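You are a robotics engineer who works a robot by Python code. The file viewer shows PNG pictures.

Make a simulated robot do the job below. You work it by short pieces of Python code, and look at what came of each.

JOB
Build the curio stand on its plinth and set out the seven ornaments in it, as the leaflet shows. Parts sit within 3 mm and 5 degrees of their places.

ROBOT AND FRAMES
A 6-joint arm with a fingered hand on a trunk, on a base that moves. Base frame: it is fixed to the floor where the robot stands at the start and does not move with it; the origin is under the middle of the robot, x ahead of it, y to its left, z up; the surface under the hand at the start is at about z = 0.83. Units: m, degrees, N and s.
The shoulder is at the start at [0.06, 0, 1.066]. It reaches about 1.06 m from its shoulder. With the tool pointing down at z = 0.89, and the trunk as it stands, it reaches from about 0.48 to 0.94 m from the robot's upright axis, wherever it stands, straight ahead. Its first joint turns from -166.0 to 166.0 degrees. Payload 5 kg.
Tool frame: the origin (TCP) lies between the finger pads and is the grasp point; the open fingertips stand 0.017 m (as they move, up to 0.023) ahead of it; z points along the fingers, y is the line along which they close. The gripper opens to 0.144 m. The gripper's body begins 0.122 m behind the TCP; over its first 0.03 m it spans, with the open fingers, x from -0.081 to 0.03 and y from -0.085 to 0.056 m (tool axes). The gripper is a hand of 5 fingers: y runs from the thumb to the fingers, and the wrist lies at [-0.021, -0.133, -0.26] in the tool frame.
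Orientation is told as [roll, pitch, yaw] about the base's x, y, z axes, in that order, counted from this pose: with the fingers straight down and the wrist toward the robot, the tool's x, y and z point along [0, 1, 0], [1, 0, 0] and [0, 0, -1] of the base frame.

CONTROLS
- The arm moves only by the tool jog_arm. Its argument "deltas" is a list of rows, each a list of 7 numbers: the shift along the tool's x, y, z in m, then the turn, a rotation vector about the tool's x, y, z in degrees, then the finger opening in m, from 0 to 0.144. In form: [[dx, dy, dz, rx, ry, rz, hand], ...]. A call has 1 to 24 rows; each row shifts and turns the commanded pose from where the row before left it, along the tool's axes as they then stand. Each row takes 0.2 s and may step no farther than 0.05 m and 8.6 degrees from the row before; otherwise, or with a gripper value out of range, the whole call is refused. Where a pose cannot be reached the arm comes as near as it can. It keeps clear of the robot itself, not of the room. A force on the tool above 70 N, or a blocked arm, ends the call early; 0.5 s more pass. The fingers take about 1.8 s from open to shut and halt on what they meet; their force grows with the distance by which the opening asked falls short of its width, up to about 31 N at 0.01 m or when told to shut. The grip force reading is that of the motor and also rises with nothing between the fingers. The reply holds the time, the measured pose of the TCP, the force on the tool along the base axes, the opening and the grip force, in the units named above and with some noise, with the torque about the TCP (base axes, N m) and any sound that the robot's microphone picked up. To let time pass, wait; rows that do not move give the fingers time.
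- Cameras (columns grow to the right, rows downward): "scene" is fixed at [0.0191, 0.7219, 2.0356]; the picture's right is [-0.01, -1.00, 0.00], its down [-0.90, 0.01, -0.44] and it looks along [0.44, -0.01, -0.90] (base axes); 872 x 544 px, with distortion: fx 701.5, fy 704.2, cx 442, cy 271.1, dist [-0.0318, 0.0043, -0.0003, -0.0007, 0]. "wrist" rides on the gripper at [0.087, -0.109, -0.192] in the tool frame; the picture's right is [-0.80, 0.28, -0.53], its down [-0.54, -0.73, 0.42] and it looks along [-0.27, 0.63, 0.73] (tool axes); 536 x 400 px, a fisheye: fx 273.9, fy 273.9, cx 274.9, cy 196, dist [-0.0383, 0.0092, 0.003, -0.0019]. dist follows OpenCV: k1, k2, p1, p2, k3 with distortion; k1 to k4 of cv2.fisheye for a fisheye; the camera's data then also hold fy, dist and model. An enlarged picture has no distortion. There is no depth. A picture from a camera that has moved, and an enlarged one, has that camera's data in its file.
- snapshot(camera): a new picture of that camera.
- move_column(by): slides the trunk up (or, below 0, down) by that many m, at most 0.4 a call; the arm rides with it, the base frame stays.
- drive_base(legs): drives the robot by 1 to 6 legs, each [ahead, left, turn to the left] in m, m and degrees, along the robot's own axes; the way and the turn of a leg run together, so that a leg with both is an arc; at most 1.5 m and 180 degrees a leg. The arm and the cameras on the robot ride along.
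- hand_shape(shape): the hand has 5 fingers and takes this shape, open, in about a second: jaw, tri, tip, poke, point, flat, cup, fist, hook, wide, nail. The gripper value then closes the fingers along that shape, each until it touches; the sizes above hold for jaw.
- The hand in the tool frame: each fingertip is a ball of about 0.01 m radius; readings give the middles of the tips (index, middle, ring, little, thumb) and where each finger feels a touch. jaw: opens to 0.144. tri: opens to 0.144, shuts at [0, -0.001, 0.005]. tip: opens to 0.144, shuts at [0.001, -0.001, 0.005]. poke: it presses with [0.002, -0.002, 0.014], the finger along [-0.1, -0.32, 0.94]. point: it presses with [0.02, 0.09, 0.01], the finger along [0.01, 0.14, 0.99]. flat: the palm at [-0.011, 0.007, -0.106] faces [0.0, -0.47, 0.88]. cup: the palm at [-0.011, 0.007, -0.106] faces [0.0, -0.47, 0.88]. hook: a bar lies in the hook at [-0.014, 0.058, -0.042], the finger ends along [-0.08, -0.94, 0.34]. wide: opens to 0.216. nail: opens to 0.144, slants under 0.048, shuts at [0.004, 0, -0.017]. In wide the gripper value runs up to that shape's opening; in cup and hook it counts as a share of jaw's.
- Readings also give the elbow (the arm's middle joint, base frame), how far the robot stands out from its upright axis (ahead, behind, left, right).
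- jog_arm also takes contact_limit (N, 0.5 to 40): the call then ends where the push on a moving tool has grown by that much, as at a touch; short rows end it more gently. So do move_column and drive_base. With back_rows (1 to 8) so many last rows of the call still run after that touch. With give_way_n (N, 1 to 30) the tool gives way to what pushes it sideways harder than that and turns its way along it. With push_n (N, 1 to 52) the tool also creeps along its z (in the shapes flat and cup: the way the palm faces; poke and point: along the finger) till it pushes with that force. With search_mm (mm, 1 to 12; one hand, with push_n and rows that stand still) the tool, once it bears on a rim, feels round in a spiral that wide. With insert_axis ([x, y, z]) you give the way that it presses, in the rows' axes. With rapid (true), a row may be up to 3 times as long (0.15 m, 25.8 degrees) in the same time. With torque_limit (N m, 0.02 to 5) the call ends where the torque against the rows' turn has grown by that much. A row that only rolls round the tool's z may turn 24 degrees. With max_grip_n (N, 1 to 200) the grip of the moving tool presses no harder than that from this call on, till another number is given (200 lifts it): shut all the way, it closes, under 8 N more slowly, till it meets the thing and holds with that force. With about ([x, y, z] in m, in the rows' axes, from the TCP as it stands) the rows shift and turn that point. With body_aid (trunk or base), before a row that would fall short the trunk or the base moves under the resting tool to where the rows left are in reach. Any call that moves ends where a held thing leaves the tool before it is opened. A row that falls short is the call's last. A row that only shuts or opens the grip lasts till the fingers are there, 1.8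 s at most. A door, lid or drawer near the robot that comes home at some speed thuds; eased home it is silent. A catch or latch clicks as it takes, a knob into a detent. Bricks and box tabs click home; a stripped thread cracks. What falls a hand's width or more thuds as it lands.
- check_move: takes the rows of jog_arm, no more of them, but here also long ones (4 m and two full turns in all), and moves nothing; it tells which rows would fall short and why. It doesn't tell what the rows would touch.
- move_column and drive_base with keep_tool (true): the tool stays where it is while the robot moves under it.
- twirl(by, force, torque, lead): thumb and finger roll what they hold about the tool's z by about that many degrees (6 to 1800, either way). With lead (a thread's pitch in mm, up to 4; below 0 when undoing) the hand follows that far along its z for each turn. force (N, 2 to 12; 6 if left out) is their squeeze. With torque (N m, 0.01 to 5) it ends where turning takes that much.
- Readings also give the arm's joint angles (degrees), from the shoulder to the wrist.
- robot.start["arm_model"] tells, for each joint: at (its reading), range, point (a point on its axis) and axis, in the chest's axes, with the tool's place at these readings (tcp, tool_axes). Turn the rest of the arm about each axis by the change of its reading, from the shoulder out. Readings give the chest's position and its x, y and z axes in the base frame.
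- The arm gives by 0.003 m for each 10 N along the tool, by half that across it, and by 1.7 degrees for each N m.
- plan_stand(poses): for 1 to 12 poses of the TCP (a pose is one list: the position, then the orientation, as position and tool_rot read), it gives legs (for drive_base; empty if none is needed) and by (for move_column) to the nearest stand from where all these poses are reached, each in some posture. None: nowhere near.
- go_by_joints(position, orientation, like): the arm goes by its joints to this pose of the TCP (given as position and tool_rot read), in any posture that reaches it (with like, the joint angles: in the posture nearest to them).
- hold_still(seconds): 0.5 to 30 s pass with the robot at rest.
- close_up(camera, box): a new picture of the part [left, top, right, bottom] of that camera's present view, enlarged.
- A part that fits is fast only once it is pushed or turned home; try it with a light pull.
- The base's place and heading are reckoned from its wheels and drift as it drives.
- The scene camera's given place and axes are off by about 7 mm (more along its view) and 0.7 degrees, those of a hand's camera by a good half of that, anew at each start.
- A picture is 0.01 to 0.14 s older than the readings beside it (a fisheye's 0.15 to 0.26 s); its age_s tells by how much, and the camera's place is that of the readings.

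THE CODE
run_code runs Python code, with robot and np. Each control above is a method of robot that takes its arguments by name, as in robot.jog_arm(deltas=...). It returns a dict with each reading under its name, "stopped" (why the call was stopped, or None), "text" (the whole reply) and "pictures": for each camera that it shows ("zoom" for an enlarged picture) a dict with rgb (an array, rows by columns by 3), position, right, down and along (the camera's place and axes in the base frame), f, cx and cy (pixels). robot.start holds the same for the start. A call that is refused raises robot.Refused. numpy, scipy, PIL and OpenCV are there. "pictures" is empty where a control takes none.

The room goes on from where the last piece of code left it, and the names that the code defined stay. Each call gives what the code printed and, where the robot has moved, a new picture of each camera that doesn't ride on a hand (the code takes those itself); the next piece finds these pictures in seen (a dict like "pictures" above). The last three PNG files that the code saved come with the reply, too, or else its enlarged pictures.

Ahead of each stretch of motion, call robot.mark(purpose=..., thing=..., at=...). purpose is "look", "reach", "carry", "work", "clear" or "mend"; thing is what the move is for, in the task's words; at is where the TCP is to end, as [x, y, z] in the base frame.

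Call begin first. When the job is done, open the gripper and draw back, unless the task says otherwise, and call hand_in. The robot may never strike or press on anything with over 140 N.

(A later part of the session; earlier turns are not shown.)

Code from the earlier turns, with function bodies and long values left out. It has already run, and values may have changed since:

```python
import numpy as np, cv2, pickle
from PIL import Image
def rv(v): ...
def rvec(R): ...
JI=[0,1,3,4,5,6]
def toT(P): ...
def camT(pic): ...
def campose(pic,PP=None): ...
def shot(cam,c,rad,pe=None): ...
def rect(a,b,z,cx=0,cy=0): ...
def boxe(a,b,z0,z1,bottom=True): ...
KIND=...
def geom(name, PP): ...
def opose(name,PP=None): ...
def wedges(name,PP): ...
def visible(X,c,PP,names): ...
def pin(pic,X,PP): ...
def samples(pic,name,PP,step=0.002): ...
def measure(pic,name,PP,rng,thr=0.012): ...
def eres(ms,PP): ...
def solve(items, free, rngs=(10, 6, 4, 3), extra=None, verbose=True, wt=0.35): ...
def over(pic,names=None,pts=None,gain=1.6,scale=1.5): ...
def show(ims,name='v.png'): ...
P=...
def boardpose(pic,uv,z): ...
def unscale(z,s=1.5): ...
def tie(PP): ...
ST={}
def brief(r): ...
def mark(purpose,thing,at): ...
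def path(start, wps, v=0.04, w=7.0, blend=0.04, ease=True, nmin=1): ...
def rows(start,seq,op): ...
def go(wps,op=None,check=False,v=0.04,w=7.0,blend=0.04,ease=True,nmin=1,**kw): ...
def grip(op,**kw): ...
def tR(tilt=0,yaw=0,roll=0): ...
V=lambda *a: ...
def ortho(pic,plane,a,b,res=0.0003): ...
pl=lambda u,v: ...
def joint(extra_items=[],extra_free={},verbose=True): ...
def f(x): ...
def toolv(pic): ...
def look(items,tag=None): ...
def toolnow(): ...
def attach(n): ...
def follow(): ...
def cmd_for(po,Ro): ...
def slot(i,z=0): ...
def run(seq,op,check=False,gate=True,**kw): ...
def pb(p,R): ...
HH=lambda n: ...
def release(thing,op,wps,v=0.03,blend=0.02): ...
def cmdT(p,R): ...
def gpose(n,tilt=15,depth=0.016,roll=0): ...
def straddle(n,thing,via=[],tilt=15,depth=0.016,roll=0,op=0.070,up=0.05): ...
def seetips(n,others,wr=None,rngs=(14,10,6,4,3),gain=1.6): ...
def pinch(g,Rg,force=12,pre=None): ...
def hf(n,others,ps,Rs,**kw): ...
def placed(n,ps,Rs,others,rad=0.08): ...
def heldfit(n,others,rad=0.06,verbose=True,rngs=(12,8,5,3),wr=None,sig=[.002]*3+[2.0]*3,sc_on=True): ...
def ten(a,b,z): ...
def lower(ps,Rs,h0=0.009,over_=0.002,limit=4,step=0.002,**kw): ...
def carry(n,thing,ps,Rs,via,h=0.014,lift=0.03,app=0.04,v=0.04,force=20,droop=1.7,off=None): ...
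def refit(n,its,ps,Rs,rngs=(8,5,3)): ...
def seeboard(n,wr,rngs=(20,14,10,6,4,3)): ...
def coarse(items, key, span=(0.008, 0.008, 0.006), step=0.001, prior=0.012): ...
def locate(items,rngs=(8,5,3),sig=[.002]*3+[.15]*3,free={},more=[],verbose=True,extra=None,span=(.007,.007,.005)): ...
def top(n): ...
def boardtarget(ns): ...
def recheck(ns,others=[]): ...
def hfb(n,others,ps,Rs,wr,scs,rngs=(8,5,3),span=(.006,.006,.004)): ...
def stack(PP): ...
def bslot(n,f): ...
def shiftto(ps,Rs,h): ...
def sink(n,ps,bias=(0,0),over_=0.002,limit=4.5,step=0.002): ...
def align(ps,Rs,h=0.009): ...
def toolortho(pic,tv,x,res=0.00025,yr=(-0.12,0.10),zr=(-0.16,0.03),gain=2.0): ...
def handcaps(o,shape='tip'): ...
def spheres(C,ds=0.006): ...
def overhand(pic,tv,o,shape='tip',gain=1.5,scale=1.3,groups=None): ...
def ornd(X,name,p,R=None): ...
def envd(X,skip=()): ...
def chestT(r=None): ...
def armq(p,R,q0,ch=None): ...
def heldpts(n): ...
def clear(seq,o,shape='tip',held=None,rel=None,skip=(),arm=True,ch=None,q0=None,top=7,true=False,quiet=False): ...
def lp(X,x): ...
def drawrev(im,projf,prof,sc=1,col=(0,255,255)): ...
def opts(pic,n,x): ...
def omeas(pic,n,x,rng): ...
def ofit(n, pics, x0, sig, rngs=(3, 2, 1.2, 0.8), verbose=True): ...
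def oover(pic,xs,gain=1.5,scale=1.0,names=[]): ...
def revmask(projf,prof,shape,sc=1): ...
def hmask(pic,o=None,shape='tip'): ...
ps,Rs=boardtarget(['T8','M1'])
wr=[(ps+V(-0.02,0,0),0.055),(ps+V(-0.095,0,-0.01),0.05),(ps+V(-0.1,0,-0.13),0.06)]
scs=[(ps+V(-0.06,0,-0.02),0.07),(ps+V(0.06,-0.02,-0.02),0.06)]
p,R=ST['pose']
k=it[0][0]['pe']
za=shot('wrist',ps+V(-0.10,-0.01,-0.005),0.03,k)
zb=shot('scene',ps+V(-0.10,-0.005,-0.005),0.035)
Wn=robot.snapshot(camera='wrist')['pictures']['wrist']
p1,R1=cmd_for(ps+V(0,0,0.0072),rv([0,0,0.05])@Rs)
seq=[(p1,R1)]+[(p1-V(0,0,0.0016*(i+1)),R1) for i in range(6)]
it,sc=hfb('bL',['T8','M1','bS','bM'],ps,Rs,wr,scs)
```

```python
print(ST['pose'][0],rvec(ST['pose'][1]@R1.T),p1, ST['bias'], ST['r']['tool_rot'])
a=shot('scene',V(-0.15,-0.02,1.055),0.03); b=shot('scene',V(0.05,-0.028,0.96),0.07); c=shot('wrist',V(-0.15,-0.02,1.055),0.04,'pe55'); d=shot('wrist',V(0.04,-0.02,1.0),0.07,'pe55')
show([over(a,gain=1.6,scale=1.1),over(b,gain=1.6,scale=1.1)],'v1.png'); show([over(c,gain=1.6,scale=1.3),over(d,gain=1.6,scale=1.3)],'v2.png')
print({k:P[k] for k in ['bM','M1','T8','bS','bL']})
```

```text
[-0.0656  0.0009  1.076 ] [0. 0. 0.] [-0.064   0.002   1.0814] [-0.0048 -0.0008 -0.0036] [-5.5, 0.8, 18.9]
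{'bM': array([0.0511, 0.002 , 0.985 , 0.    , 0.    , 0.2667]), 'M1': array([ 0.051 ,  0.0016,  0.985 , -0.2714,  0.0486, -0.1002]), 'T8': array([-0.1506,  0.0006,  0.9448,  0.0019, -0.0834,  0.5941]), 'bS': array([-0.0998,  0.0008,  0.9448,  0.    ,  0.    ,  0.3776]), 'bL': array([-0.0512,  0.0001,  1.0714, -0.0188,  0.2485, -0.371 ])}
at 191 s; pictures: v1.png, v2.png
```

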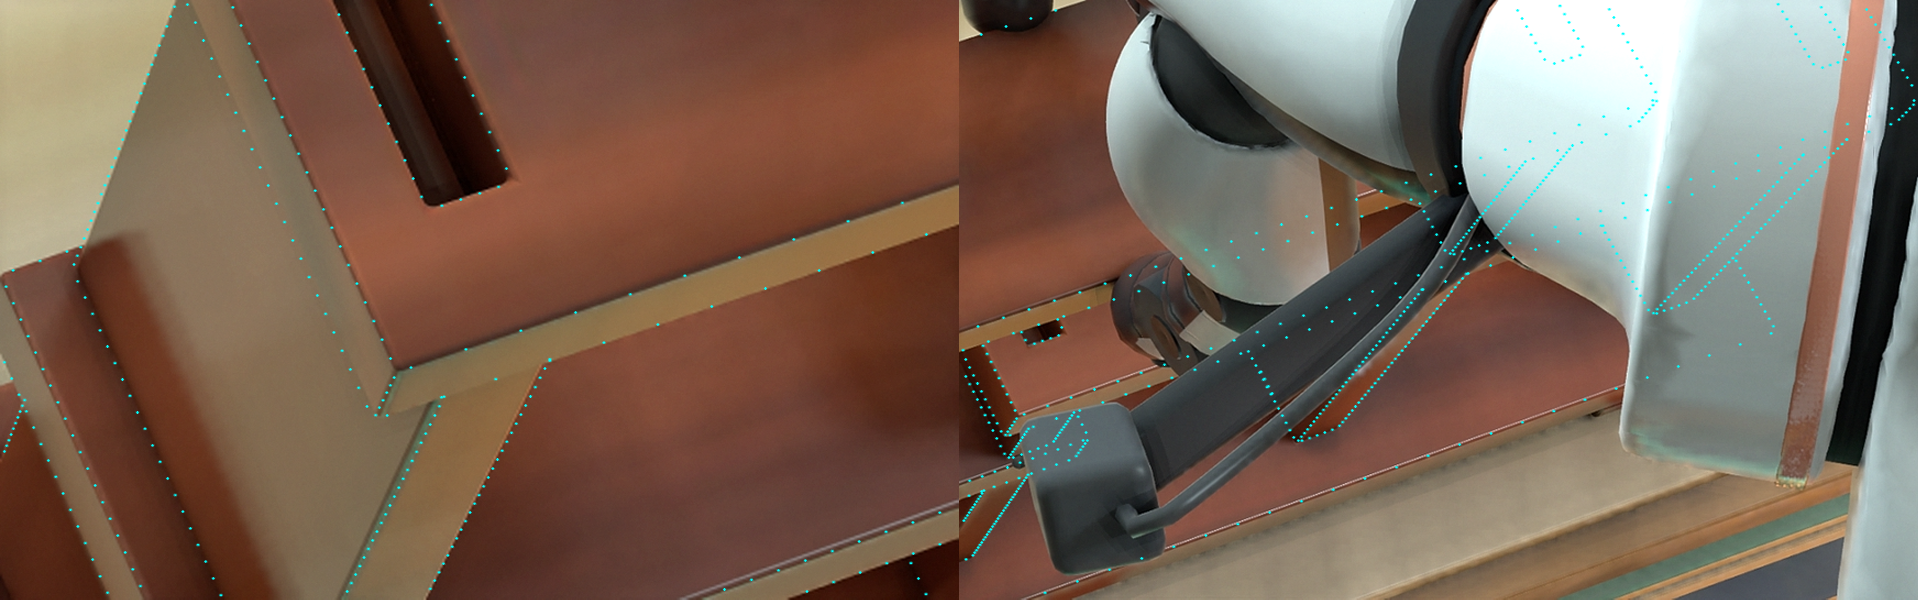

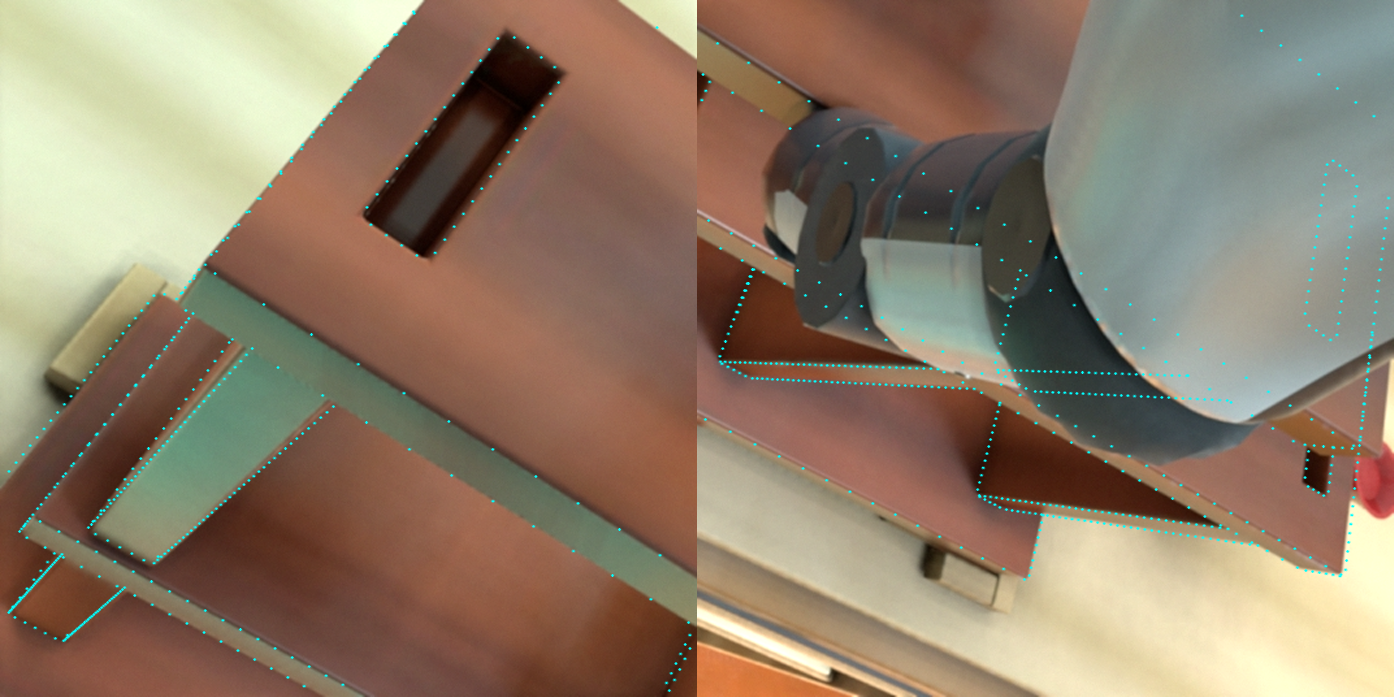

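```python
p,R=ST['pose']; Rn=rv([0,0,0.35])@R
seq=[(p+V(0.0009,0.0008,-0.0012),Rn),(p+V(0.0009,0.0008,-0.0023),Rn),(p+V(0.0009,0.0008,-0.0032),Rn)]
r=run(seq,ST['op'],contact_limit=6)
it,sc=hfb('bL',['T8','M1','bS','bM','T0','T4'],ps,Rs,wr+[(V(0.07,-0.02,1.03),0.05)],scs)
```

```text
t=192.1 stop: None | p [-0.06    0.0035  1.0756] F [ 0.4  0.4 -1.7] open 0.0544 grip 15.5 tips [0.0011, 0.0363, 0.0053] [0.0004, -0.0377, 0.0042] q [4.4, -9.9, 0.0, 96.5, -19.8, 66.6, -24.8]
   > touch: [[0.0014, 0.0302, 0.0046], -, -, -, [0.001, -0.03, 0.004]]
coarse pe56 [0.    0.001 0.002]
coarse bL [ 0.    -0.001  0.   ]
pe56 [ 0.0017  0.0009 -0.0001  0.0422 -0.0929  0.0574] +- [0.0002 0.0003 0.0003 0.0544 0.0429 0.027 ]
bL [-0.0503  0.0014  1.07    0.042   0.0784  0.3789] +- [0.0001 0.0001 0.0004 0.3154 0.1677 0.0745]
fit: (23, 0.5977286513533022)
tool seen [-0.056   0.002   1.0756] seen-cmd [0.0088 0.0003 0.0028] [0.346  0.0984 0.349 ] read-cmd [0.0047 0.0018 0.0028]
OFFSET [-0.0005  0.0001  0.0011] [ 0.0422  0.0783 -0.015 ] rel [-0.0051 -0.0006  0.0061]
at 192 s; pictures: scene, v1.png
```

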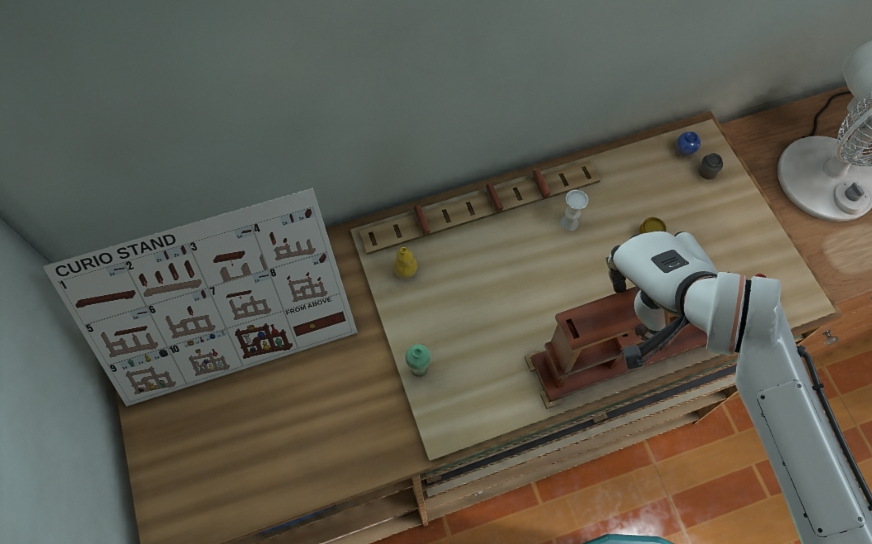

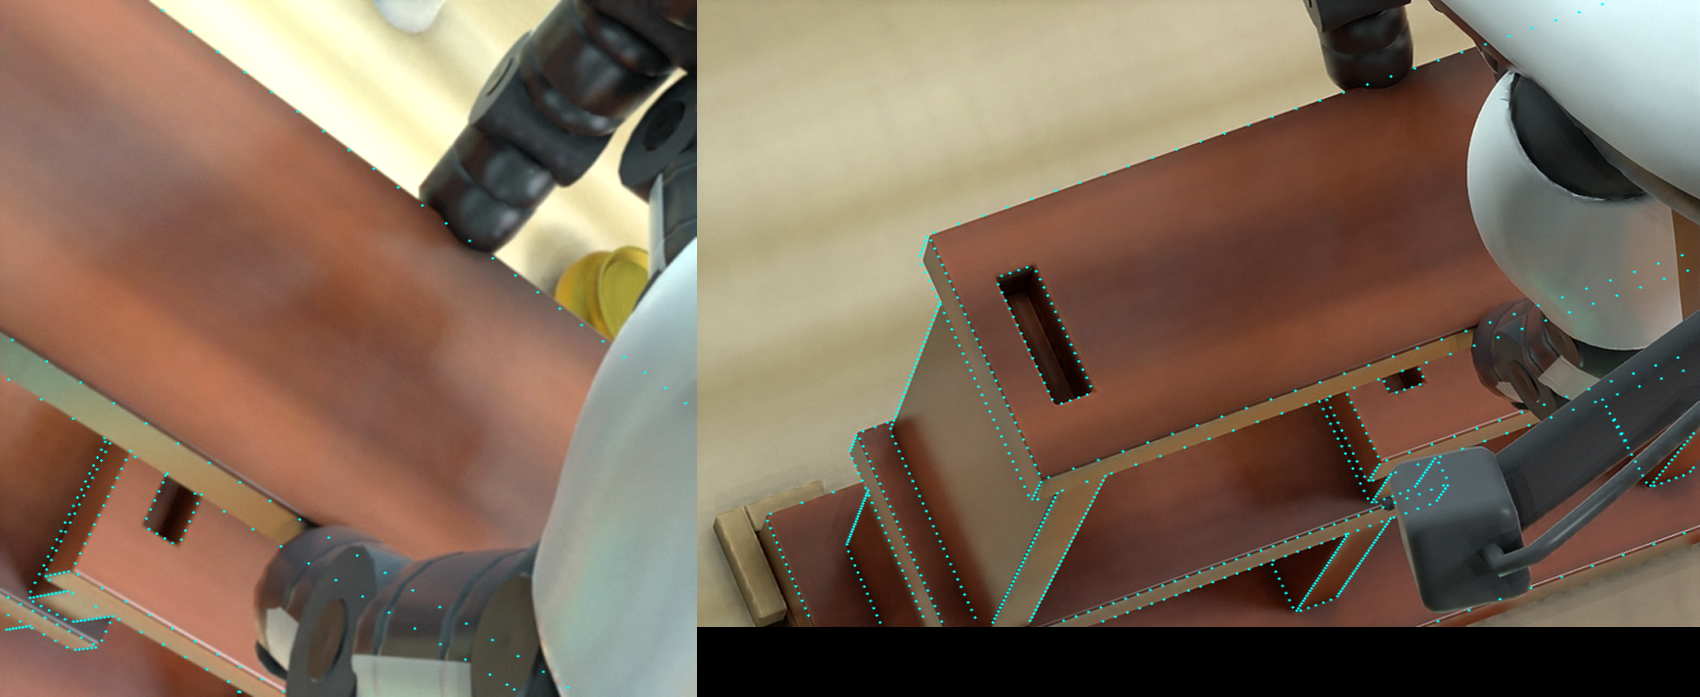

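```python
print({k:P[k] for k in ['C2','C5','C7','cap','dim']})
cs=[shot('scene',P[n][:3]+V(0,0,0.01),0.05) for n in ['C2','C5','C7']]
show([over(a,gain=1.7,scale=0.75) for a in cs],'v1.png')
z=robot.close_up(camera='scene',box=[270,255,345,310])['pictures']['zoom']
z2=robot.close_up(camera='scene',box=[225,305,305,365])['pictures']['zoom']
show([np.clip(z['rgb']*1.6,0,255).astype(np.uint8),np.clip(z2['rgb']*1.6,0,255).astype(np.uint8)],'v2.png')
```

```text
{'C2': array([-0.2681,  0.3669,  0.8457,  0.    ,  0.    ,  0.3   ]), 'C5': array([-0.1173,  0.3673,  0.8457,  0.    ,  0.    ,  0.3   ]), 'C7': array([-0.0168,  0.3676,  0.8457,  0.    ,  0.    ,  0.3   ]), 'cap': array([0.014, 0.007, 0.006]), 'dim': array([0.1005, 0.3454, 0.0839, 0.009 , 0.0312, 0.0555, 0.0115, 0.1103, 0.0701, 0.0265, 0.0138, 0.0141, 0.0599])}
at 192 s; pictures: v1.png, v2.png
```

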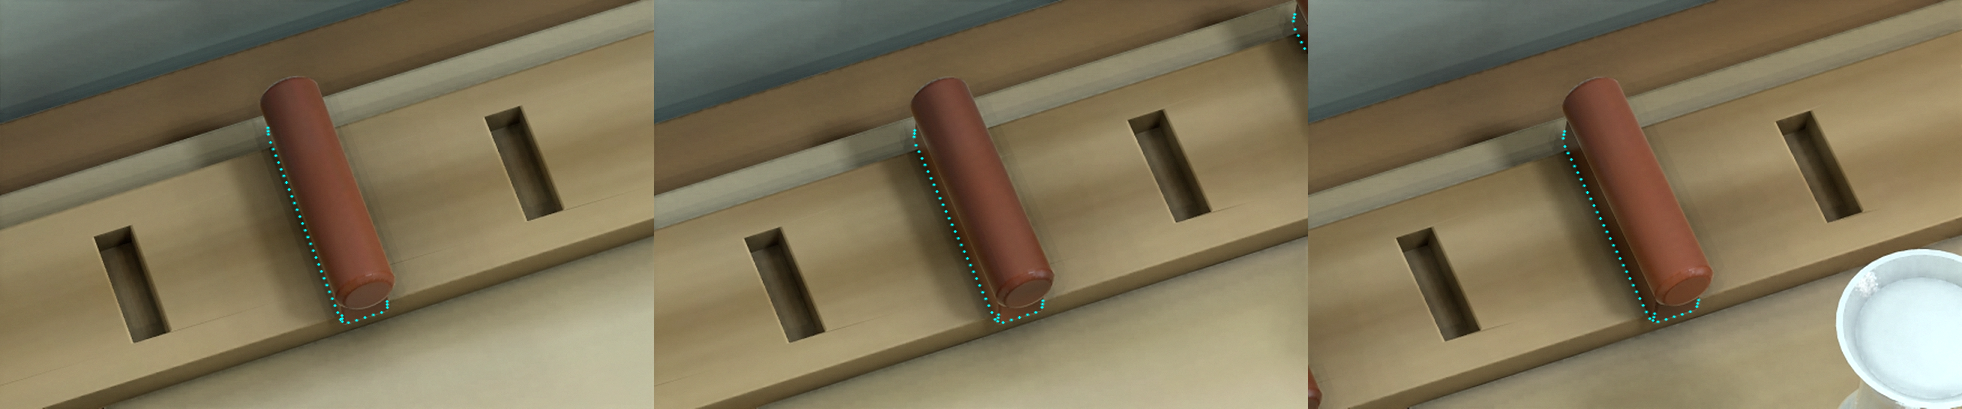

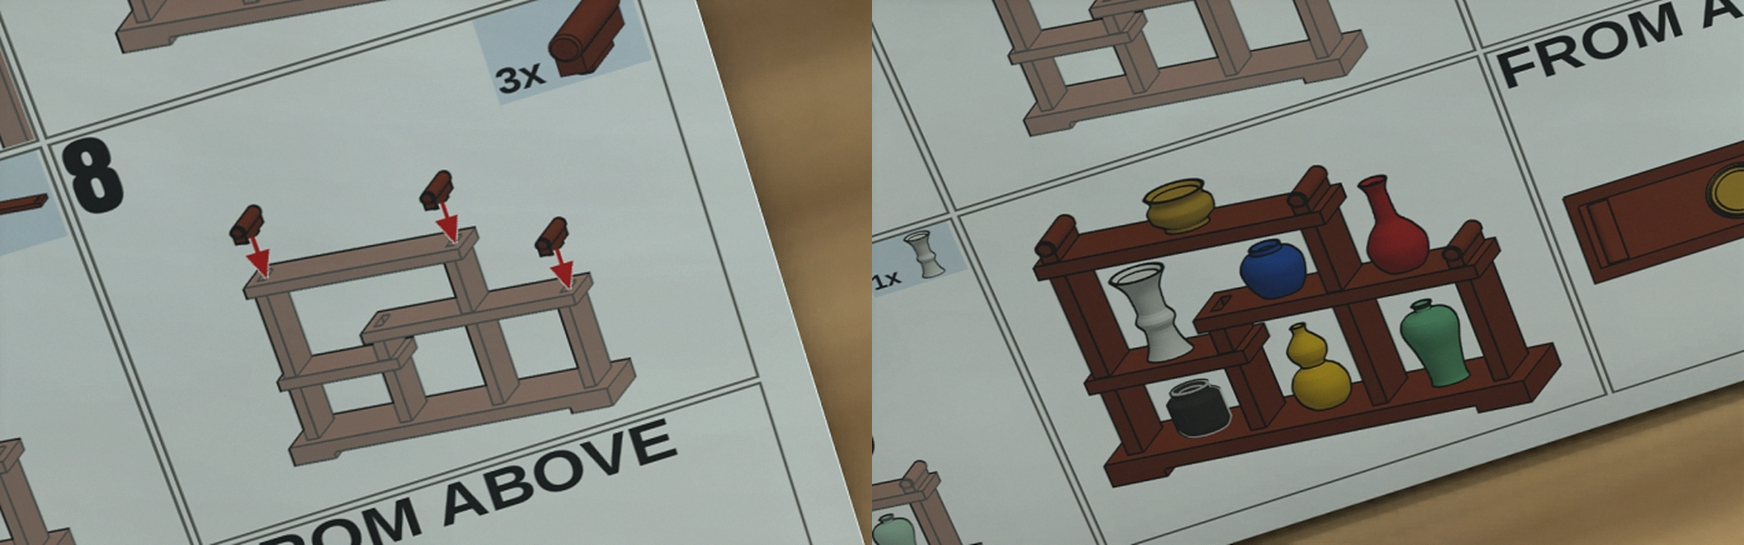

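```python
src=r'''
_geom0=globals().get('_geom0') or geom
_samples0=globals().get('_samples0') or samples
NL=36; NC=16
def geom(name,PP):
    if KIND[name]!='C': return _geom0(name,PP)
    pitch,PL,PW,sa,sb,W,Th=PP['dim'][:7]; hc,rc,Lc,ch,Tb,Wb=PP['cap']; hb=hc-np.sqrt(max(rc**2-Tb**2/4,1e-8))
    E=rect(Tb,Wb,0)+[((sx*Tb/2,sy*Wb/2,0),(sx*Tb/2,sy*Wb/2,hb)) for sx in(-1,1) for sy in(-1,1)]
    for a in np.arange(NL)*2*np.pi/NL: E.append(((rc*np.cos(a),-Lc/2+ch,hc+rc*np.sin(a)),(rc*np.cos(a),Lc/2-ch,hc+rc*np.sin(a))))
    for sy in(-1,1):
        for y,r_ in((Lc/2,rc-ch),(Lc/2-ch,rc)):
            for a in np.arange(NC)*2*np.pi/NC:
                c=V(r_*np.cos(a),sy*y,hc+r_*np.sin(a)); t=V(-np.sin(a),0,np.cos(a))*0.0004; E.append((c-t,c+t))
    B=[((-Tb/2,-Wb/2,0),(Tb/2,Wb/2,hc)),((-rc*.92,-Lc/2+ch,hc-rc*.38),(rc*.92,Lc/2-ch,hc+rc*.38)),((-rc*.7,-Lc/2+ch,hc-rc*.7),(rc*.7,Lc/2-ch,hc+rc*.7)),((-rc*.38,-Lc/2+ch,hc),(rc*.38,Lc/2-ch,hc+rc*.92))]
    return np.array(E,float),np.array(B,float)
def samples(pic,name,PP,step=0.002):
    ids,ss,uv,t=_samples0(pic,name,PP,step)
    if KIND[name]=='C' and len(ids):
        E,_=geom(name,PP); po,Ro=opose(name,PP); c=(campose(pic,PP)[0]-po)@Ro; hc=PP['cap'][0]
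        X=E[ids,0]+(E[ids,1]-E[ids,0])*ss[:,None]; d=c-X; dn=d*V(1,0,1); dn/=np.linalg.norm(dn,axis=1,keepdims=True)
        n=(X-V(0,0,hc))*V(1,0,1); n/=np.linalg.norm(n,axis=1,keepdims=True); nd=(n*dn).sum(1); face=d[:,1]*np.sign(X[:,1])>0
        k=(ids-8-NL)//NC; ok=np.ones(len(ids),bool)
        L=(ids>=8)&(ids<8+NL); ok[L]=np.abs(nd[L])<np.sin(np.radians(5.05))
        inner=(ids>=8+NL)&(k%2==0); outer=(ids>=8+NL)&(k%2==1)
        d3=d/np.linalg.norm(d,axis=1,keepdims=True); cn=(n+np.sign(X[:,1])[:,None]*V(0,1,0))/np.sqrt(2); cf=(cn*d3).sum(1)>0
        ok[inner]=(face|cf)[inner]; ok[outer]=((~face)&(nd>0)&~cf)[outer]
        ids,ss,uv,t=ids[ok],ss[ok],uv[ok],t[ok]
    if 'hand' in pic and len(ids):
        E=wedges(name,PP); X=E[ids,0]+(E[ids,1]-E[ids,0])*ss[:,None]
        S_,tv=pic['hand']; C_=S_[:,:3]@tv[1].T+tv[0]; cam=campose(pic,PP)[0]; D=X-cam; dl=np.linalg.norm(D,axis=1); D/=dl[:,None]
        s=(C_-cam)@D.T; dist=np.sqrt(np.maximum(((C_-cam)**2).sum(1)[:,None]-s**2,0))
        ok=~((dist<S_[:,3:4]+0.0005)&(s<dl[None])).any(0); ids,ss,uv,t=ids[ok],ss[ok],uv[ok],t[ok]
    return ids,ss,uv,t
'''
open('/workdir/runs/start0/lib7.py','w').write(src); exec(src)
P['cap']=V(0.014,0.007,0.0565,0.0015,0.0115,0.0555)
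cs=[shot('scene',P[n][:3]+V(0,0,0.01),0.04) for n in ['C2','C5','C7']]
its=[(c,[n]) for c,n in zip(cs,['C2','C5','C7'])]
solve(its,{'cap':(None,[.003,.001,.002,.0005,.0003,.0003]),**{n:(None,[.0005,.0005,0,0,0,1]) for n in ['C2','C5','C7']}},rngs=(10,6,4,3))
show([over(a,gain=1.7,scale=1.1) for a in cs[:2]],'v1.png')
w_=shot('scene',V(-0.15,0.42,0.84),0.06)
pts=[V(u,v,0.83) for u in np.arange(-0.22,-0.08,0.01) for v in (0.43,0.44,0.45)]
show([over(cs[2],gain=1.7,scale=1.1),over(w_,[],np.array(pts),gain=1.9,scale=1.1)],'v2.png')
```

```text
cap [0.0146 0.0075 0.0601 0.0016 0.0116 0.0553] +- [0.0002 0.     0.0002 0.0001 0.0001 0.0002]
C2 [-0.2681  0.3666  0.8457  0.      0.      0.0652] +- [0.0001 0.0001 0.     0.     0.     0.1708]
C5 [-0.1173  0.3672  0.8457  0.      0.      0.2139] +- [0.0001 0.0001 0.     0.     0.     0.1478]
C7 [-0.0166  0.3677  0.8457  0.      0.      0.2158] +- [0.0001 0.0001 0.     0.     0.     0.1777]
fit: [('C2', 145, 147, 0.67), ('C5', 146, 148, 0.28), ('C7', 138, 148, 0.43)]
at 192 s; pictures: v1.png, v2.png
```

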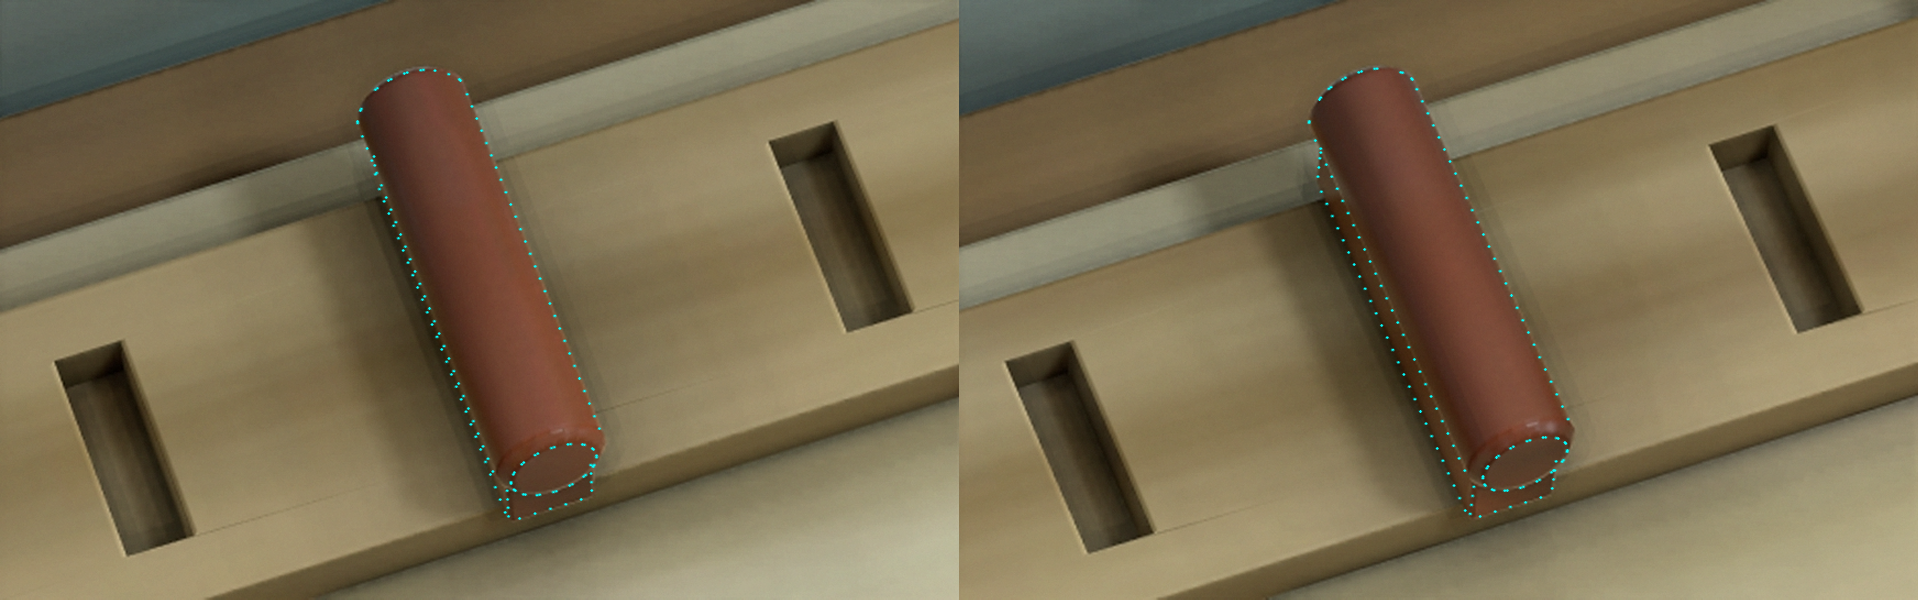

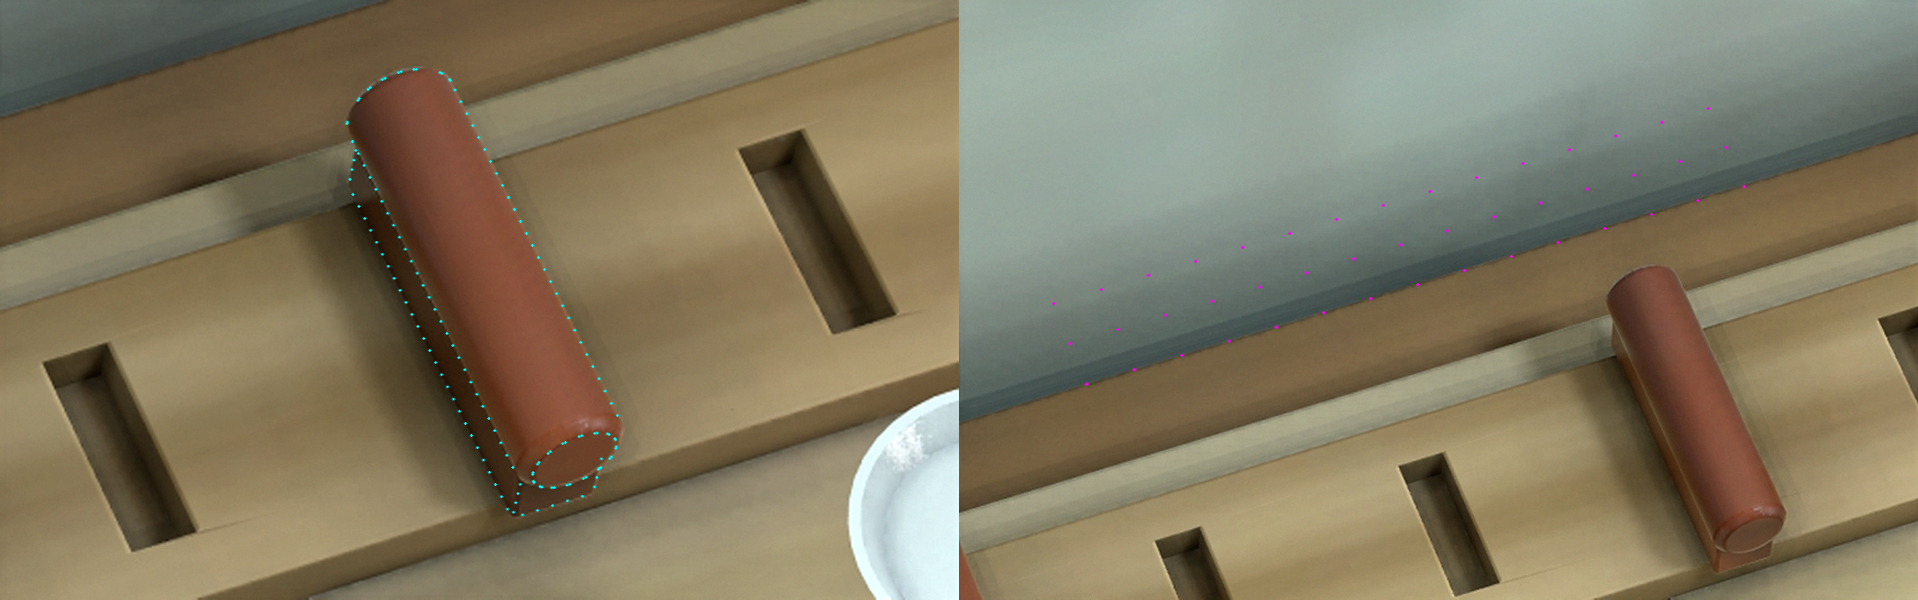

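```python
am=robot.start['arm_model']
print({k:(v if k!='joints' else None) for k,v in am.items()} if isinstance(am,dict) else am)
try:
    for j in am['joints']: print(j)
except Exception as e: print(e)
print(JI, chestT())
P['bL']=np.r_[-0.0503,0.0014,1.0689,0,0,0.379]
def cgrasp(po,Ro,lean,yaw=90):
    R=Ro@tR(0,yaw,-lean if yaw>0 else lean)
    return po+Ro@V(0,0,P['cap'][0]+0.0008)-R@V(0.0005,-0.0008,0.005),R
def capT(n): return opose(n)
tg={'L':bslot('bL',-1),'M':bslot('bL',1),'R':bslot('bM',1)}
q0=np.array(ST['r']['joint angles'])[JI]
c0,Rc0=chestT()
for du,dv in [(0,0),(0,0.05),(0,0.08),(0.05,0.06)]:
  for lean in (20,30,38):
    ch=(c0+V(du,dv,0),Rc0); out=[]
    for nm,(po,Ro) in [(n,capT(n)) for n in ['C2','C5','C7']]+list(tg.items()):
        p,R=cgrasp(po,Ro,lean); q=q0.copy()
        for t in np.linspace(0.2,1,5):
            q,e,pts=armq(ST['pose'][0]*(1-t)+p*t,rv(rvec(R@ST['pose'][1].T)*t)@ST['pose'][1],q,ch)
        out.append('%s %s e%.0f'%(nm,np.round(q).astype(int).tolist(),e*1000))
    print(du,dv,lean,' | '.join(out))
```

```text
{'at': [-47.36, -11.14, 0.0, 116.45, -50.4, 61.83, 46.22], 'range': [[-164.0, 164.0], [-84.0, 118.0], [0.0, 0.0], [2.0, 147.0], [-164.0, 164.0], [-164.0, 164.0], [-172.0, 172.0]], 'point': [[0.0597, -0.0009, -0.1714], [0.0597, -0.0011, 0.0003], [0.0458, -0.0163, 0.1044], [0.0393, -0.0235, 0.3549], [0.1321, 0.0773, 0.3581], [0.3144, 0.2753, 0.2847], [0.3565, 0.2754, 0.2288]], 'axis': [[0.0003, 0.001, -1.0], [-0.7356, 0.6774, 0.0005], [0.0, 0.0, 0.0], [-0.7356, 0.6774, 0.0005], [0.6534, 0.7098, -0.2631], [-0.1983, 0.5999, -0.7751], [0.6019, 0.001, -0.7986]], 'slides': [False, False, False, False, False, False, False], 'tcp': [0.4477, 0.2969, 0.0245], 'tool_axes': [[-0.0002, 1.0, 0.0011], [1.0, 0.0002, 0.0001], [0.0001, 0.0011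, -1.0]]}
'joints'
[0, 1, 3, 4, 5, 6] (array([-0.0903, -0.57  ,  0.9226]), array([[ 0.0021, -1.    , -0.0003],
       [ 1.    ,  0.0021,  0.0006],
       [-0.0006, -0.0004,  1.    ]]))
0 0 20 C2 [-3, 71, 11, 8, 92, -120] e63 | C5 [7, 73, 6, 6, 103, -132] e68 | C7 [14, 66, 20, 9, 102, -140] e84 | L [9, 0, 86, 9, 100, -138] e0 | M [31, 13, 71, -1, 124, -166] e0 | R [40, 22, 71, -2, 122, -172] e27
0 0 30 C2 [-4, 76, 2, 11, 87, -123] e17 | C5 [8, 63, 26, 18, 85, -139] e22 | C7 [15, 67, 20, 15, 94, -145] e43 | L [10, -7, 96, 18, 88, -143] e0 | M [34, 6, 82, 9, 113, -170] e0 | R [43, 16, 81, 9, 113, -172] e55
0 0 38 C2 [-4, 58, 37, 27, 64, -133] e0 | C5 [8, 61, 32, 26, 77, -145] e0 | C7 [16, 77, 2, 18, 95, -147] e10 | L [11, -13, 104, 25, 80, -148] e0 | M [36, 1, 90, 17, 106, -172] e18 | R [45, 12, 88, 16, 107, -172] e88
0 0.05 20 C2 [-4, 74, 2, 5, 99, -121] e15 | C5 [8, 75, 2, 4, 108, -134] e21 | C7 [15, 64, 23, 8, 103, -143] e39 | L [10, -8, 95, 9, 100, -140] e0 | M [35, 5, 80, -2, 125, -170] e0 | R [43, 15, 80, -3, 123, -172] e50
0 0.05 30 C2 [-4, 52, 45, 23, 69, -130] e0 | C5 [8, 54, 41, 21, 81, -143] e0 | C7 [16, 65, 22, 15, 96, -148] e0 | L [11, -15, 103, 17, 90, -144] e0 | M [38, -1, 90, 8, 116, -172] e14 | R [47, 10, 89, 7, 115, -172] e81
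0 0.05 38 C2 [-4, 44, 60, 35, 56, -140] e0 | C5 [9, 46, 57, 33, 68, -152] e0 | C7 [17, 52, 48, 29, 79, -158] e0 | L [13, -20, 110, 24, 83, -149] e0 | M [41, -5, 97, 15, 110, -172] e44 | R [49, 6, 95, 14, 110, -172] e115
0 0.08 20 C2 [-4, 57, 34, 13, 85, -124] e0 | C5 [8, 60, 28, 10, 97, -137] e0 | C7 [16, 74, 3, 3, 115, -144] e13 | L [11, -13, 99, 9, 101, -141] e0 | M [37, 1, 85, -4, 126, -172] e6 | R [46, 11, 85, -4, 123, -172] e66
0 0.08 30 C2 [-4, 44, 58, 27, 65, -133] e0 | C5 [9, 46, 55, 25, 76, -146] e0 | C7 [17, 52, 45, 21, 87, -152] e0 | L [13, -20, 107, 17, 92, -145] e0 | M [40, -5, 94, 6, 118, -172] e32 | R [49, 7, 93, 5, 117, -172] e98
0 0.08 38 C2 [-4, 38, 70, 39, 53, -143] e0 | C5 [9, 40, 67, 36, 66, -156] e0 | C7 [17, 45, 60, 32, 76, -162] e0 | L [14, -25, 114, 23, 85, -150] e0 | M [43, -9, 100, 14, 113, -172] e62 | R [52, 3, 99, 12, 113, -172] e133
0.05 0.06 20 C2 [-7, 73, 4, 6, 96, -117] e11 | C5 [4, 73, 4, 5, 105, -131] e8 | C7 [12, 75, 2, 4, 112, -139] e20 | L [3, -10, 97, 11, 95, -131] e0 | M [30, -1, 87, 1, 119, -164] e0 | R [40, 8, 89, 0, 117, -172] e27
0.05 0.06 30 C2 [-8, 51, 47, 23, 65, -126] e0 | C5 [4, 50, 49, 24, 75, -140] e0 | C7 [12, 54, 41, 21, 85, -147] e0 | L [3, -18, 106, 18, 84, -135] e0 | M [33, -7, 96, 10, 110, -169] e0 | R [43, 3, 97, 10, 110, -172] e62
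0.05 0.06 38 C2 [-8, 43, 62, 35, 52, -135] e0 | C5 [5, 43, 63, 36, 63, -150] e0 | C7 [13, 46, 57, 32, 72, -157] e0 | L [4, -23, 113, 24, 76, -139] e0 | M [36, -11, 103, 18, 105, -172] e15 | R [46, 0, 103, 17, 106, -172] e98
at 192 s; pictures: none, as the robot has not moved
```

```python
def qfor(p,R,ch,qs=None):
    q=(q0 if qs is None else qs).copy()
    for t in np.linspace(0.25,1,4):
        q,e,pts=armq(ST['pose'][0]*(1-t)+p*t,rv(rvec(R@ST['pose'][1].T)*t)@ST['pose'][1],q,ch)
    return q,e
for du,dv in [(0.14,0.08),(0.17,0.09),(0.2,0.10),(0.2,0.07)]:
  for lean in (15,22,30):
    ch=(c0+V(du,dv,0),Rc0); out=[]
    for nm,(po,Ro) in [(n,capT(n)) for n in ['C2','C5','C7']]+list(tg.items()):
        p,R=cgrasp(po,Ro,lean); q,e=qfor(p,R,ch)
        out.append('%s %s e%.0f'%(nm,np.round(q).astype(int).tolist(),e*1000))
    print(du,dv,lean,' | '.join(out))
for yaw in (90,-90):
  for lean in (12,20,25,30,35):
    for n in ['C2','C5','C7']:
        p,R=cgrasp(*capT(n),lean,yaw); L,_=clear([(p,R)],0.028,skip=(n,'rack','mat'),arm=False,true=True,quiet=True)
        print(yaw,lean,n,', '.join('%s/%s %.0f'%(a,b,m*1000) for (a,b),(m,i) in L[:4]))
```

```text
0.14 0.08 15 C2 [-14, 72, 6, 4, 95, -108] e30 | C5 [-3, 69, 11, 5, 102, -122] e13 | C7 [5, 69, 11, 4, 108, -131] e15 | L [-10, -9, 95, 9, 90, -115] e0 | M [19, -6, 92, 2, 114, -149] e0 | R [31, 0, 97, 2, 112, -165] e0
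0.14 0.08 22 C2 [-15, 65, 20, 10, 81, -111] e0 | C5 [-3, 54, 40, 16, 81, -127] e0 | C7 [5, 54, 38, 15, 88, -136] e0 | L [-11, -14, 101, 12, 81, -116] e0 | M [20, -11, 98, 8, 107, -152] e0 | R [33, -4, 103, 8, 107, -169] e0
0.14 0.08 30 C2 [-15, 50, 48, 22, 59, -117] e0 | C5 [-3, 44, 57, 27, 65, -134] e0 | C7 [5, 45, 56, 26, 73, -143] e0 | L [-12, -20, 107, 16, 72, -117] e0 | M [22, -17, 105, 15, 101, -156] e0 | R [36, -9, 109, 15, 102, -172] e17
0.17 0.09 15 C2 [-16, 72, 6, 4, 93, -106] e29 | C5 [-5, 65, 19, 7, 96, -120] e2 | C7 [3, 69, 12, 4, 106, -129] e0 | L [-15, -9, 95, 9, 87, -110] e0 | M [15, -9, 95, 3, 111, -145] e0 | R [28, -4, 102, 3, 110, -162] e0
0.17 0.09 22 C2 [-17, 63, 22, 10, 78, -108] e0 | C5 [-5, 51, 44, 17, 77, -125] e0 | C7 [3, 51, 45, 17, 83, -134] e0 | L [-16, -14, 101, 11, 78, -110] e0 | M [16, -14, 101, 9, 104, -147] e0 | R [30, -8, 107, 9, 105, -166] e0
0.17 0.09 30 C2 [-18, 50, 48, 21, 57, -114] e0 | C5 [-6, 43, 60, 28, 62, -132] e0 | C7 [3, 42, 61, 27, 69, -141] e0 | L [-18, -20, 108, 14, 68, -110] e0 | M [18, -20, 107, 15, 97, -151] e0 | R [33, -13, 113, 16, 100, -172] e0
0.2 0.1 15 C2 [-19, 72, 6, 4, 91, -103] e28 | C5 [-8, 62, 24, 9, 92, -118] e0 | C7 [0, 58, 31, 9, 95, -128] e0 | L [-20, -10, 96, 8, 83, -104] e0 | M [11, -12, 98, 5, 107, -140] e0 | R [25, -7, 105, 5, 107, -158] e0
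0.2 0.1 22 C2 [-20, 63, 23, 10, 76, -106] e0 | C5 [-8, 49, 48, 18, 74, -122] e0 | C7 [0, 48, 50, 19, 79, -132] e0 | L [-21, -14, 101, 10, 75, -104] e0 | M [12, -17, 103, 10, 101, -142] e0 | R [27, -12, 111, 11, 102, -162] e0
0.2 0.1 30 C2 [-21, 50, 48, 20, 55, -111] e0 | C5 [-8, 41, 62, 28, 59, -129] e0 | C7 [0, 40, 65, 29, 66, -139] e0 | L [-23, -20, 108, 12, 64, -104] e0 | M [13, -23, 110, 16, 93, -146] e0 | R [30, -17, 117, 17, 97, -168] e0
0.2 0.07 15 C2 [-18, 75, 2, 3, 93, -102] e53 | C5 [-7, 72, 6, 4, 100, -116] e25 | C7 [0, 71, 8, 4, 105, -125] e21 | L [-18, -5, 91, 8, 84, -106] e0 | M [10, -7, 93, 5, 106, -139] e0 | R [24, -3, 101, 6, 106, -156] e0
0.2 0.07 22 C2 [-19, 73, 6, 5, 84, -104] e25 | C5 [-8, 60, 29, 13, 82, -120] e0 | C7 [0, 57, 34, 14, 86, -130] e0 | L [-20, -10, 97, 10, 75, -106] e0 | M [11, -12, 99, 11, 99, -141] e0 | R [25, -8, 106, 12, 100, -160] e0
0.2 0.07 30 C2 [-20, 60, 31, 15, 63, -109] e0 | C5 [-8, 48, 51, 25, 64, -127] e0 | C7 [0, 47, 54, 26, 70, -137] e0 | L [-22, -15, 104, 13, 65, -106] e0 | M [12, -18, 106, 17, 91, -145] e0 | R [28, -12, 113, 19, 94, -166] e0
90 12 C2 thumb/rack 5, index/rack 5, palm/wall 18, ring/wall 21
90 12 C5 thumb/rack 5, index/rack 5, palm/wall 17, ring/wall 20
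90 12 C7 thumb/rack 5, index/rack 5, palm/wall 17, ring/wall 20
90 20 C2 thumb/rack 5, index/rack 5, index/gourd 31, ring/wall 33
90 20 C5 thumb/rack 5, index/rack 5, ring/wall 32, palm/wall 35
90 20 C7 thumb/rack 5, index/rack 5, thumb/white 25, ring/wall 32
90 25 C2 thumb/rack 5, index/rack 5, index/gourd 23, palm/gourd 27
90 25 C5 thumb/rack 5, index/rack 5
90 25 C7 thumb/rack 5, index/rack 5, thumb/white 18, palm/white 37
90 30 C2 thumb/rack 5, index/rack 5, index/gourd 16, palm/gourd 20
90 30 C5 thumb/rack 5, index/rack 5
90 30 C7 thumb/rack 5, index/rack 5, thumb/white 11, palm/white 30
90 35 C2 thumb/rack 5, index/rack 5, index/gourd 9, palm/gourd 13
90 35 C5 thumb/rack 5, index/rack 5
90 35 C7 thumb/white 4, thumb/rack 5, index/rack 5, palm/white 23
-90 12 C2 thumb/rack 4, index/rack 5, cam/wall 12, wrist/leaflet 28
-90 12 C5 thumb/rack 4, index/rack 5, cam/wall 12
-90 12 C7 ring/white -10, thumb/rack 4, index/rack 5, cam/wall 11
-90 20 C2 thumb/rack 4, index/rack 5, ring/gourd 30, thumb/gourd 37
-90 20 C5 thumb/rack 4, index/rack 5
-90 20 C7 ring/white -18, thumb/rack 4, index/rack 5, palm/white 5
-90 25 C2 thumb/rack 4, index/rack 5, ring/gourd 28, thumb/gourd 30
-90 25 C5 thumb/rack 4, index/rack 5
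-90 25 C7 ring/white -30, palm/white -3, thumb/rack 4, index/rack 5
-90 30 C2 thumb/rack 4, index/rack 5, thumb/gourd 22, ring/gourd 26
-90 30 C5 thumb/rack 4, index/rack 5
-90 30 C7 ring/white -25, palm/white -13, thumb/rack 4, index/rack 5
-90 35 C2 thumb/rack 4, index/rack 5, thumb/gourd 14, ring/gourd 25
-90 35 C5 thumb/rack 4, index/rack 5, index/C7 40
-90 35 C7 ring/white -19, palm/white -16, middle/white -0, thumb/rack 4
at 192 s; pictures: none, as the robot has not moved
```

```python
p,R=ST['pose']
r=release('top board',0.072,[(p+V(0,0,0.075),R)])
sc=[(shot('scene',V(-0.11,0,1.05),0.07),['bL','T8']),(shot('scene',V(0.02,0,1.05),0.07),['bL','M1'])]
solve(sc,{'bL':(None,[.001,.001,.001,.5,.5,.5])},rngs=(6,4,3))
show([over(a,gain=1.5,scale=1.1) for a,_ in sc],'v1.png')
hd=ST['r']['robot x, y, heading']; print(hd, toT([hd[0],hd[1],0]))
print(robot.plan_stand(poses=[pb(*cgrasp(*x,24)) for x in [capT('C2'),capT('C5'),capT('C7')]+list(tg.values())])['text'])
```

```text
t=194.7 stop: None | p [-0.0581  0.0032  1.1516] F [-0.5 -0.6  0. ] open 0.0712 grip 0.1 tips [0.0004, 0.0466, 0.0061] [-0.0004, -0.047, 0.004] q [4.5, -6.9, 0.0, 83.1, -24.0, 79.6, -29.6]
bL [-0.0499  0.0008  1.069   0.1014 -0.1338  0.3077] +- [0.0003 0.0003 0.0008 0.3795 0.2159 0.0866]
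fit: [('bL', 151, 192, 0.46), ('T8', 76, 129, 1.13), ('bL', 57, 163, 0.33), ('M1', 48, 75, 0.99)]
[-0.1298, 0.2805, 18.7] [-0.09   -0.5714  0.    ]
legs: [[0.15, -0.075, 0.0]]
by: 0.2
at 195 s; pictures: scene, v1.png
```

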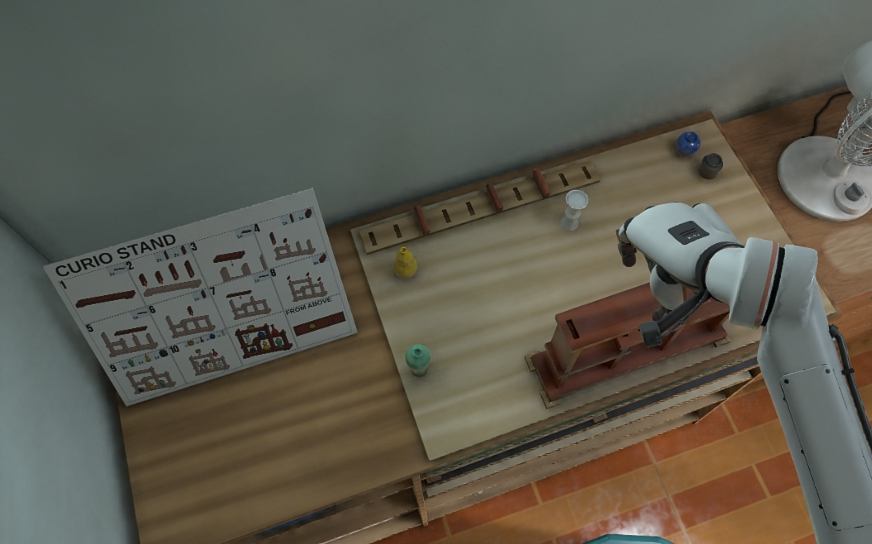

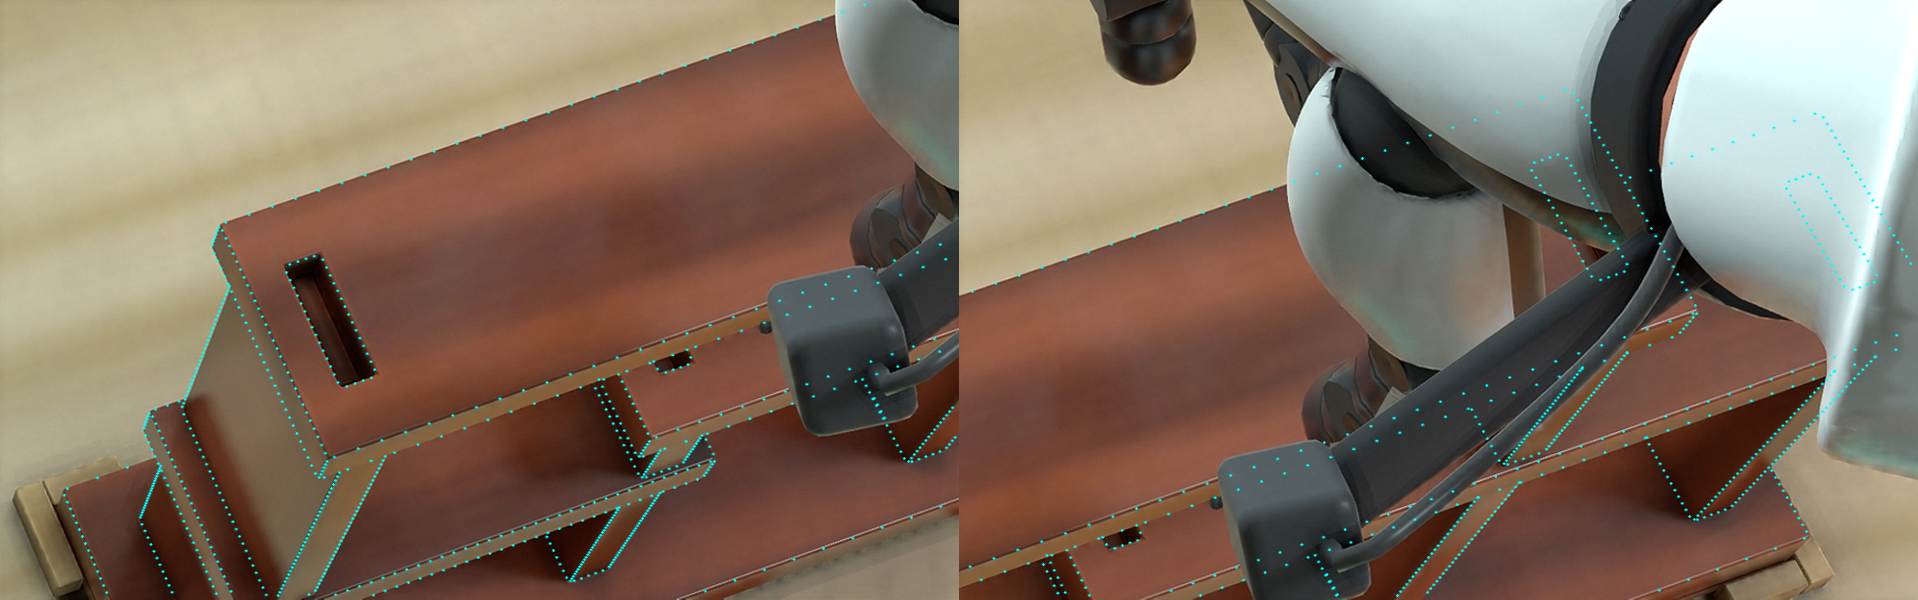

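```python
P['bL']=np.r_[-0.0499,0.0009,1.0689,0,0,0.32]
tg={'L':bslot('bL',-1),'M':bslot('bL',1),'R':bslot('bM',1)}
q0=np.array(ST['r']['joint angles'])[JI]; c0,Rc0=chestT(); print(c0)
for du,dv,dz in [(0.17,0.09,0),(0.17,0.09,0.15),(0.17,0.09,0.2),(0.16,0.10,0.2),(0.16,0.11,0.24)]:
  for lean in (24,):
    ch=(c0+V(du,dv,dz),Rc0); out=[]
    for nm,(po,Ro) in [(n,capT(n)) for n in ['C2','C5','C7']]+list(tg.items()):
        p,R=cgrasp(po,Ro,lean); q,e=qfor(p,R,ch)
        L,_=clear([(p,R)],0.028,skip=('C2','C5','C7'),q0=q,ch=ch,true=True,quiet=True); a=[(b,round(m*1000)) for (a,b),(m,i) in L if a=='arm'][:1]
        out.append('%s %s e%.0f %s'%(nm,np.round(q).astype(int).tolist(),e*1000,a))
    print(du,dv,dz,lean,' | '.join(out))
```

```text
[-0.0903 -0.57    0.9226]
0.17 0.09 0 24 C2 [-17, 58, 32, 14, 71, -110] e0 [('bL', -27)] | C5 [-5, 49, 49, 20, 73, -126] e0 [('bL', 16)] | C7 [3, 48, 50, 20, 79, -136] e0 [('bL', 25)] | L [-17, -16, 103, 12, 75, -110] e0 [] | M [17, -16, 103, 11, 102, -148] e0 [] | R [31, -9, 109, 11, 103, -167] e0 []
0.17 0.09 0.15 24 C2 [-17, 62, 47, 27, 54, -118] e0 [] | C5 [-5, 55, 59, 32, 59, -135] e0 [] | C7 [3, 55, 60, 31, 65, -144] e0 [] | L [-17, -15, 123, 27, 55, -119] e0 [] | M [17, -15, 123, 22, 82, -155] e0 [] | R [31, -3, 124, 23, 83, -172] e13 []
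0.17 0.09 0.2 24 C2 [-17, 65, 47, 31, 50, -121] e0 [] | C5 [-5, 59, 59, 36, 55, -139] e0 [] | C7 [3, 59, 60, 34, 62, -147] e0 [] | L [-17, -13, 128, 34, 49, -125] e0 [] | M [17, -12, 128, 27, 76, -159] e0 [] | R [31, 1, 127, 27, 77, -172] e33 []
0.16 0.1 0.2 24 C2 [-17, 62, 53, 34, 48, -124] e0 [] | C5 [-5, 57, 63, 38, 55, -141] e0 [] | C7 [4, 57, 63, 35, 61, -149] e0 [] | L [-15, -15, 130, 34, 50, -126] e0 [] | M [19, -13, 129, 26, 78, -161] e0 [] | R [33, 1, 128, 26, 78, -172] e42 []
0.16 0.11 0.24 24 C2 [-17, 64, 56, 39, 44, -128] e0 [] | C5 [-5, 59, 66, 42, 51, -145] e0 [] | C7 [4, 59, 66, 39, 58, -153] e0 [] | L [-16, -14, 135, 41, 45, -131] e0 [] | M [20, -12, 134, 29, 73, -164] e0 [] | R [34, 4, 131, 30, 73, -172] e64 []
at 195 s; pictures: none, as the robot has not moved
```

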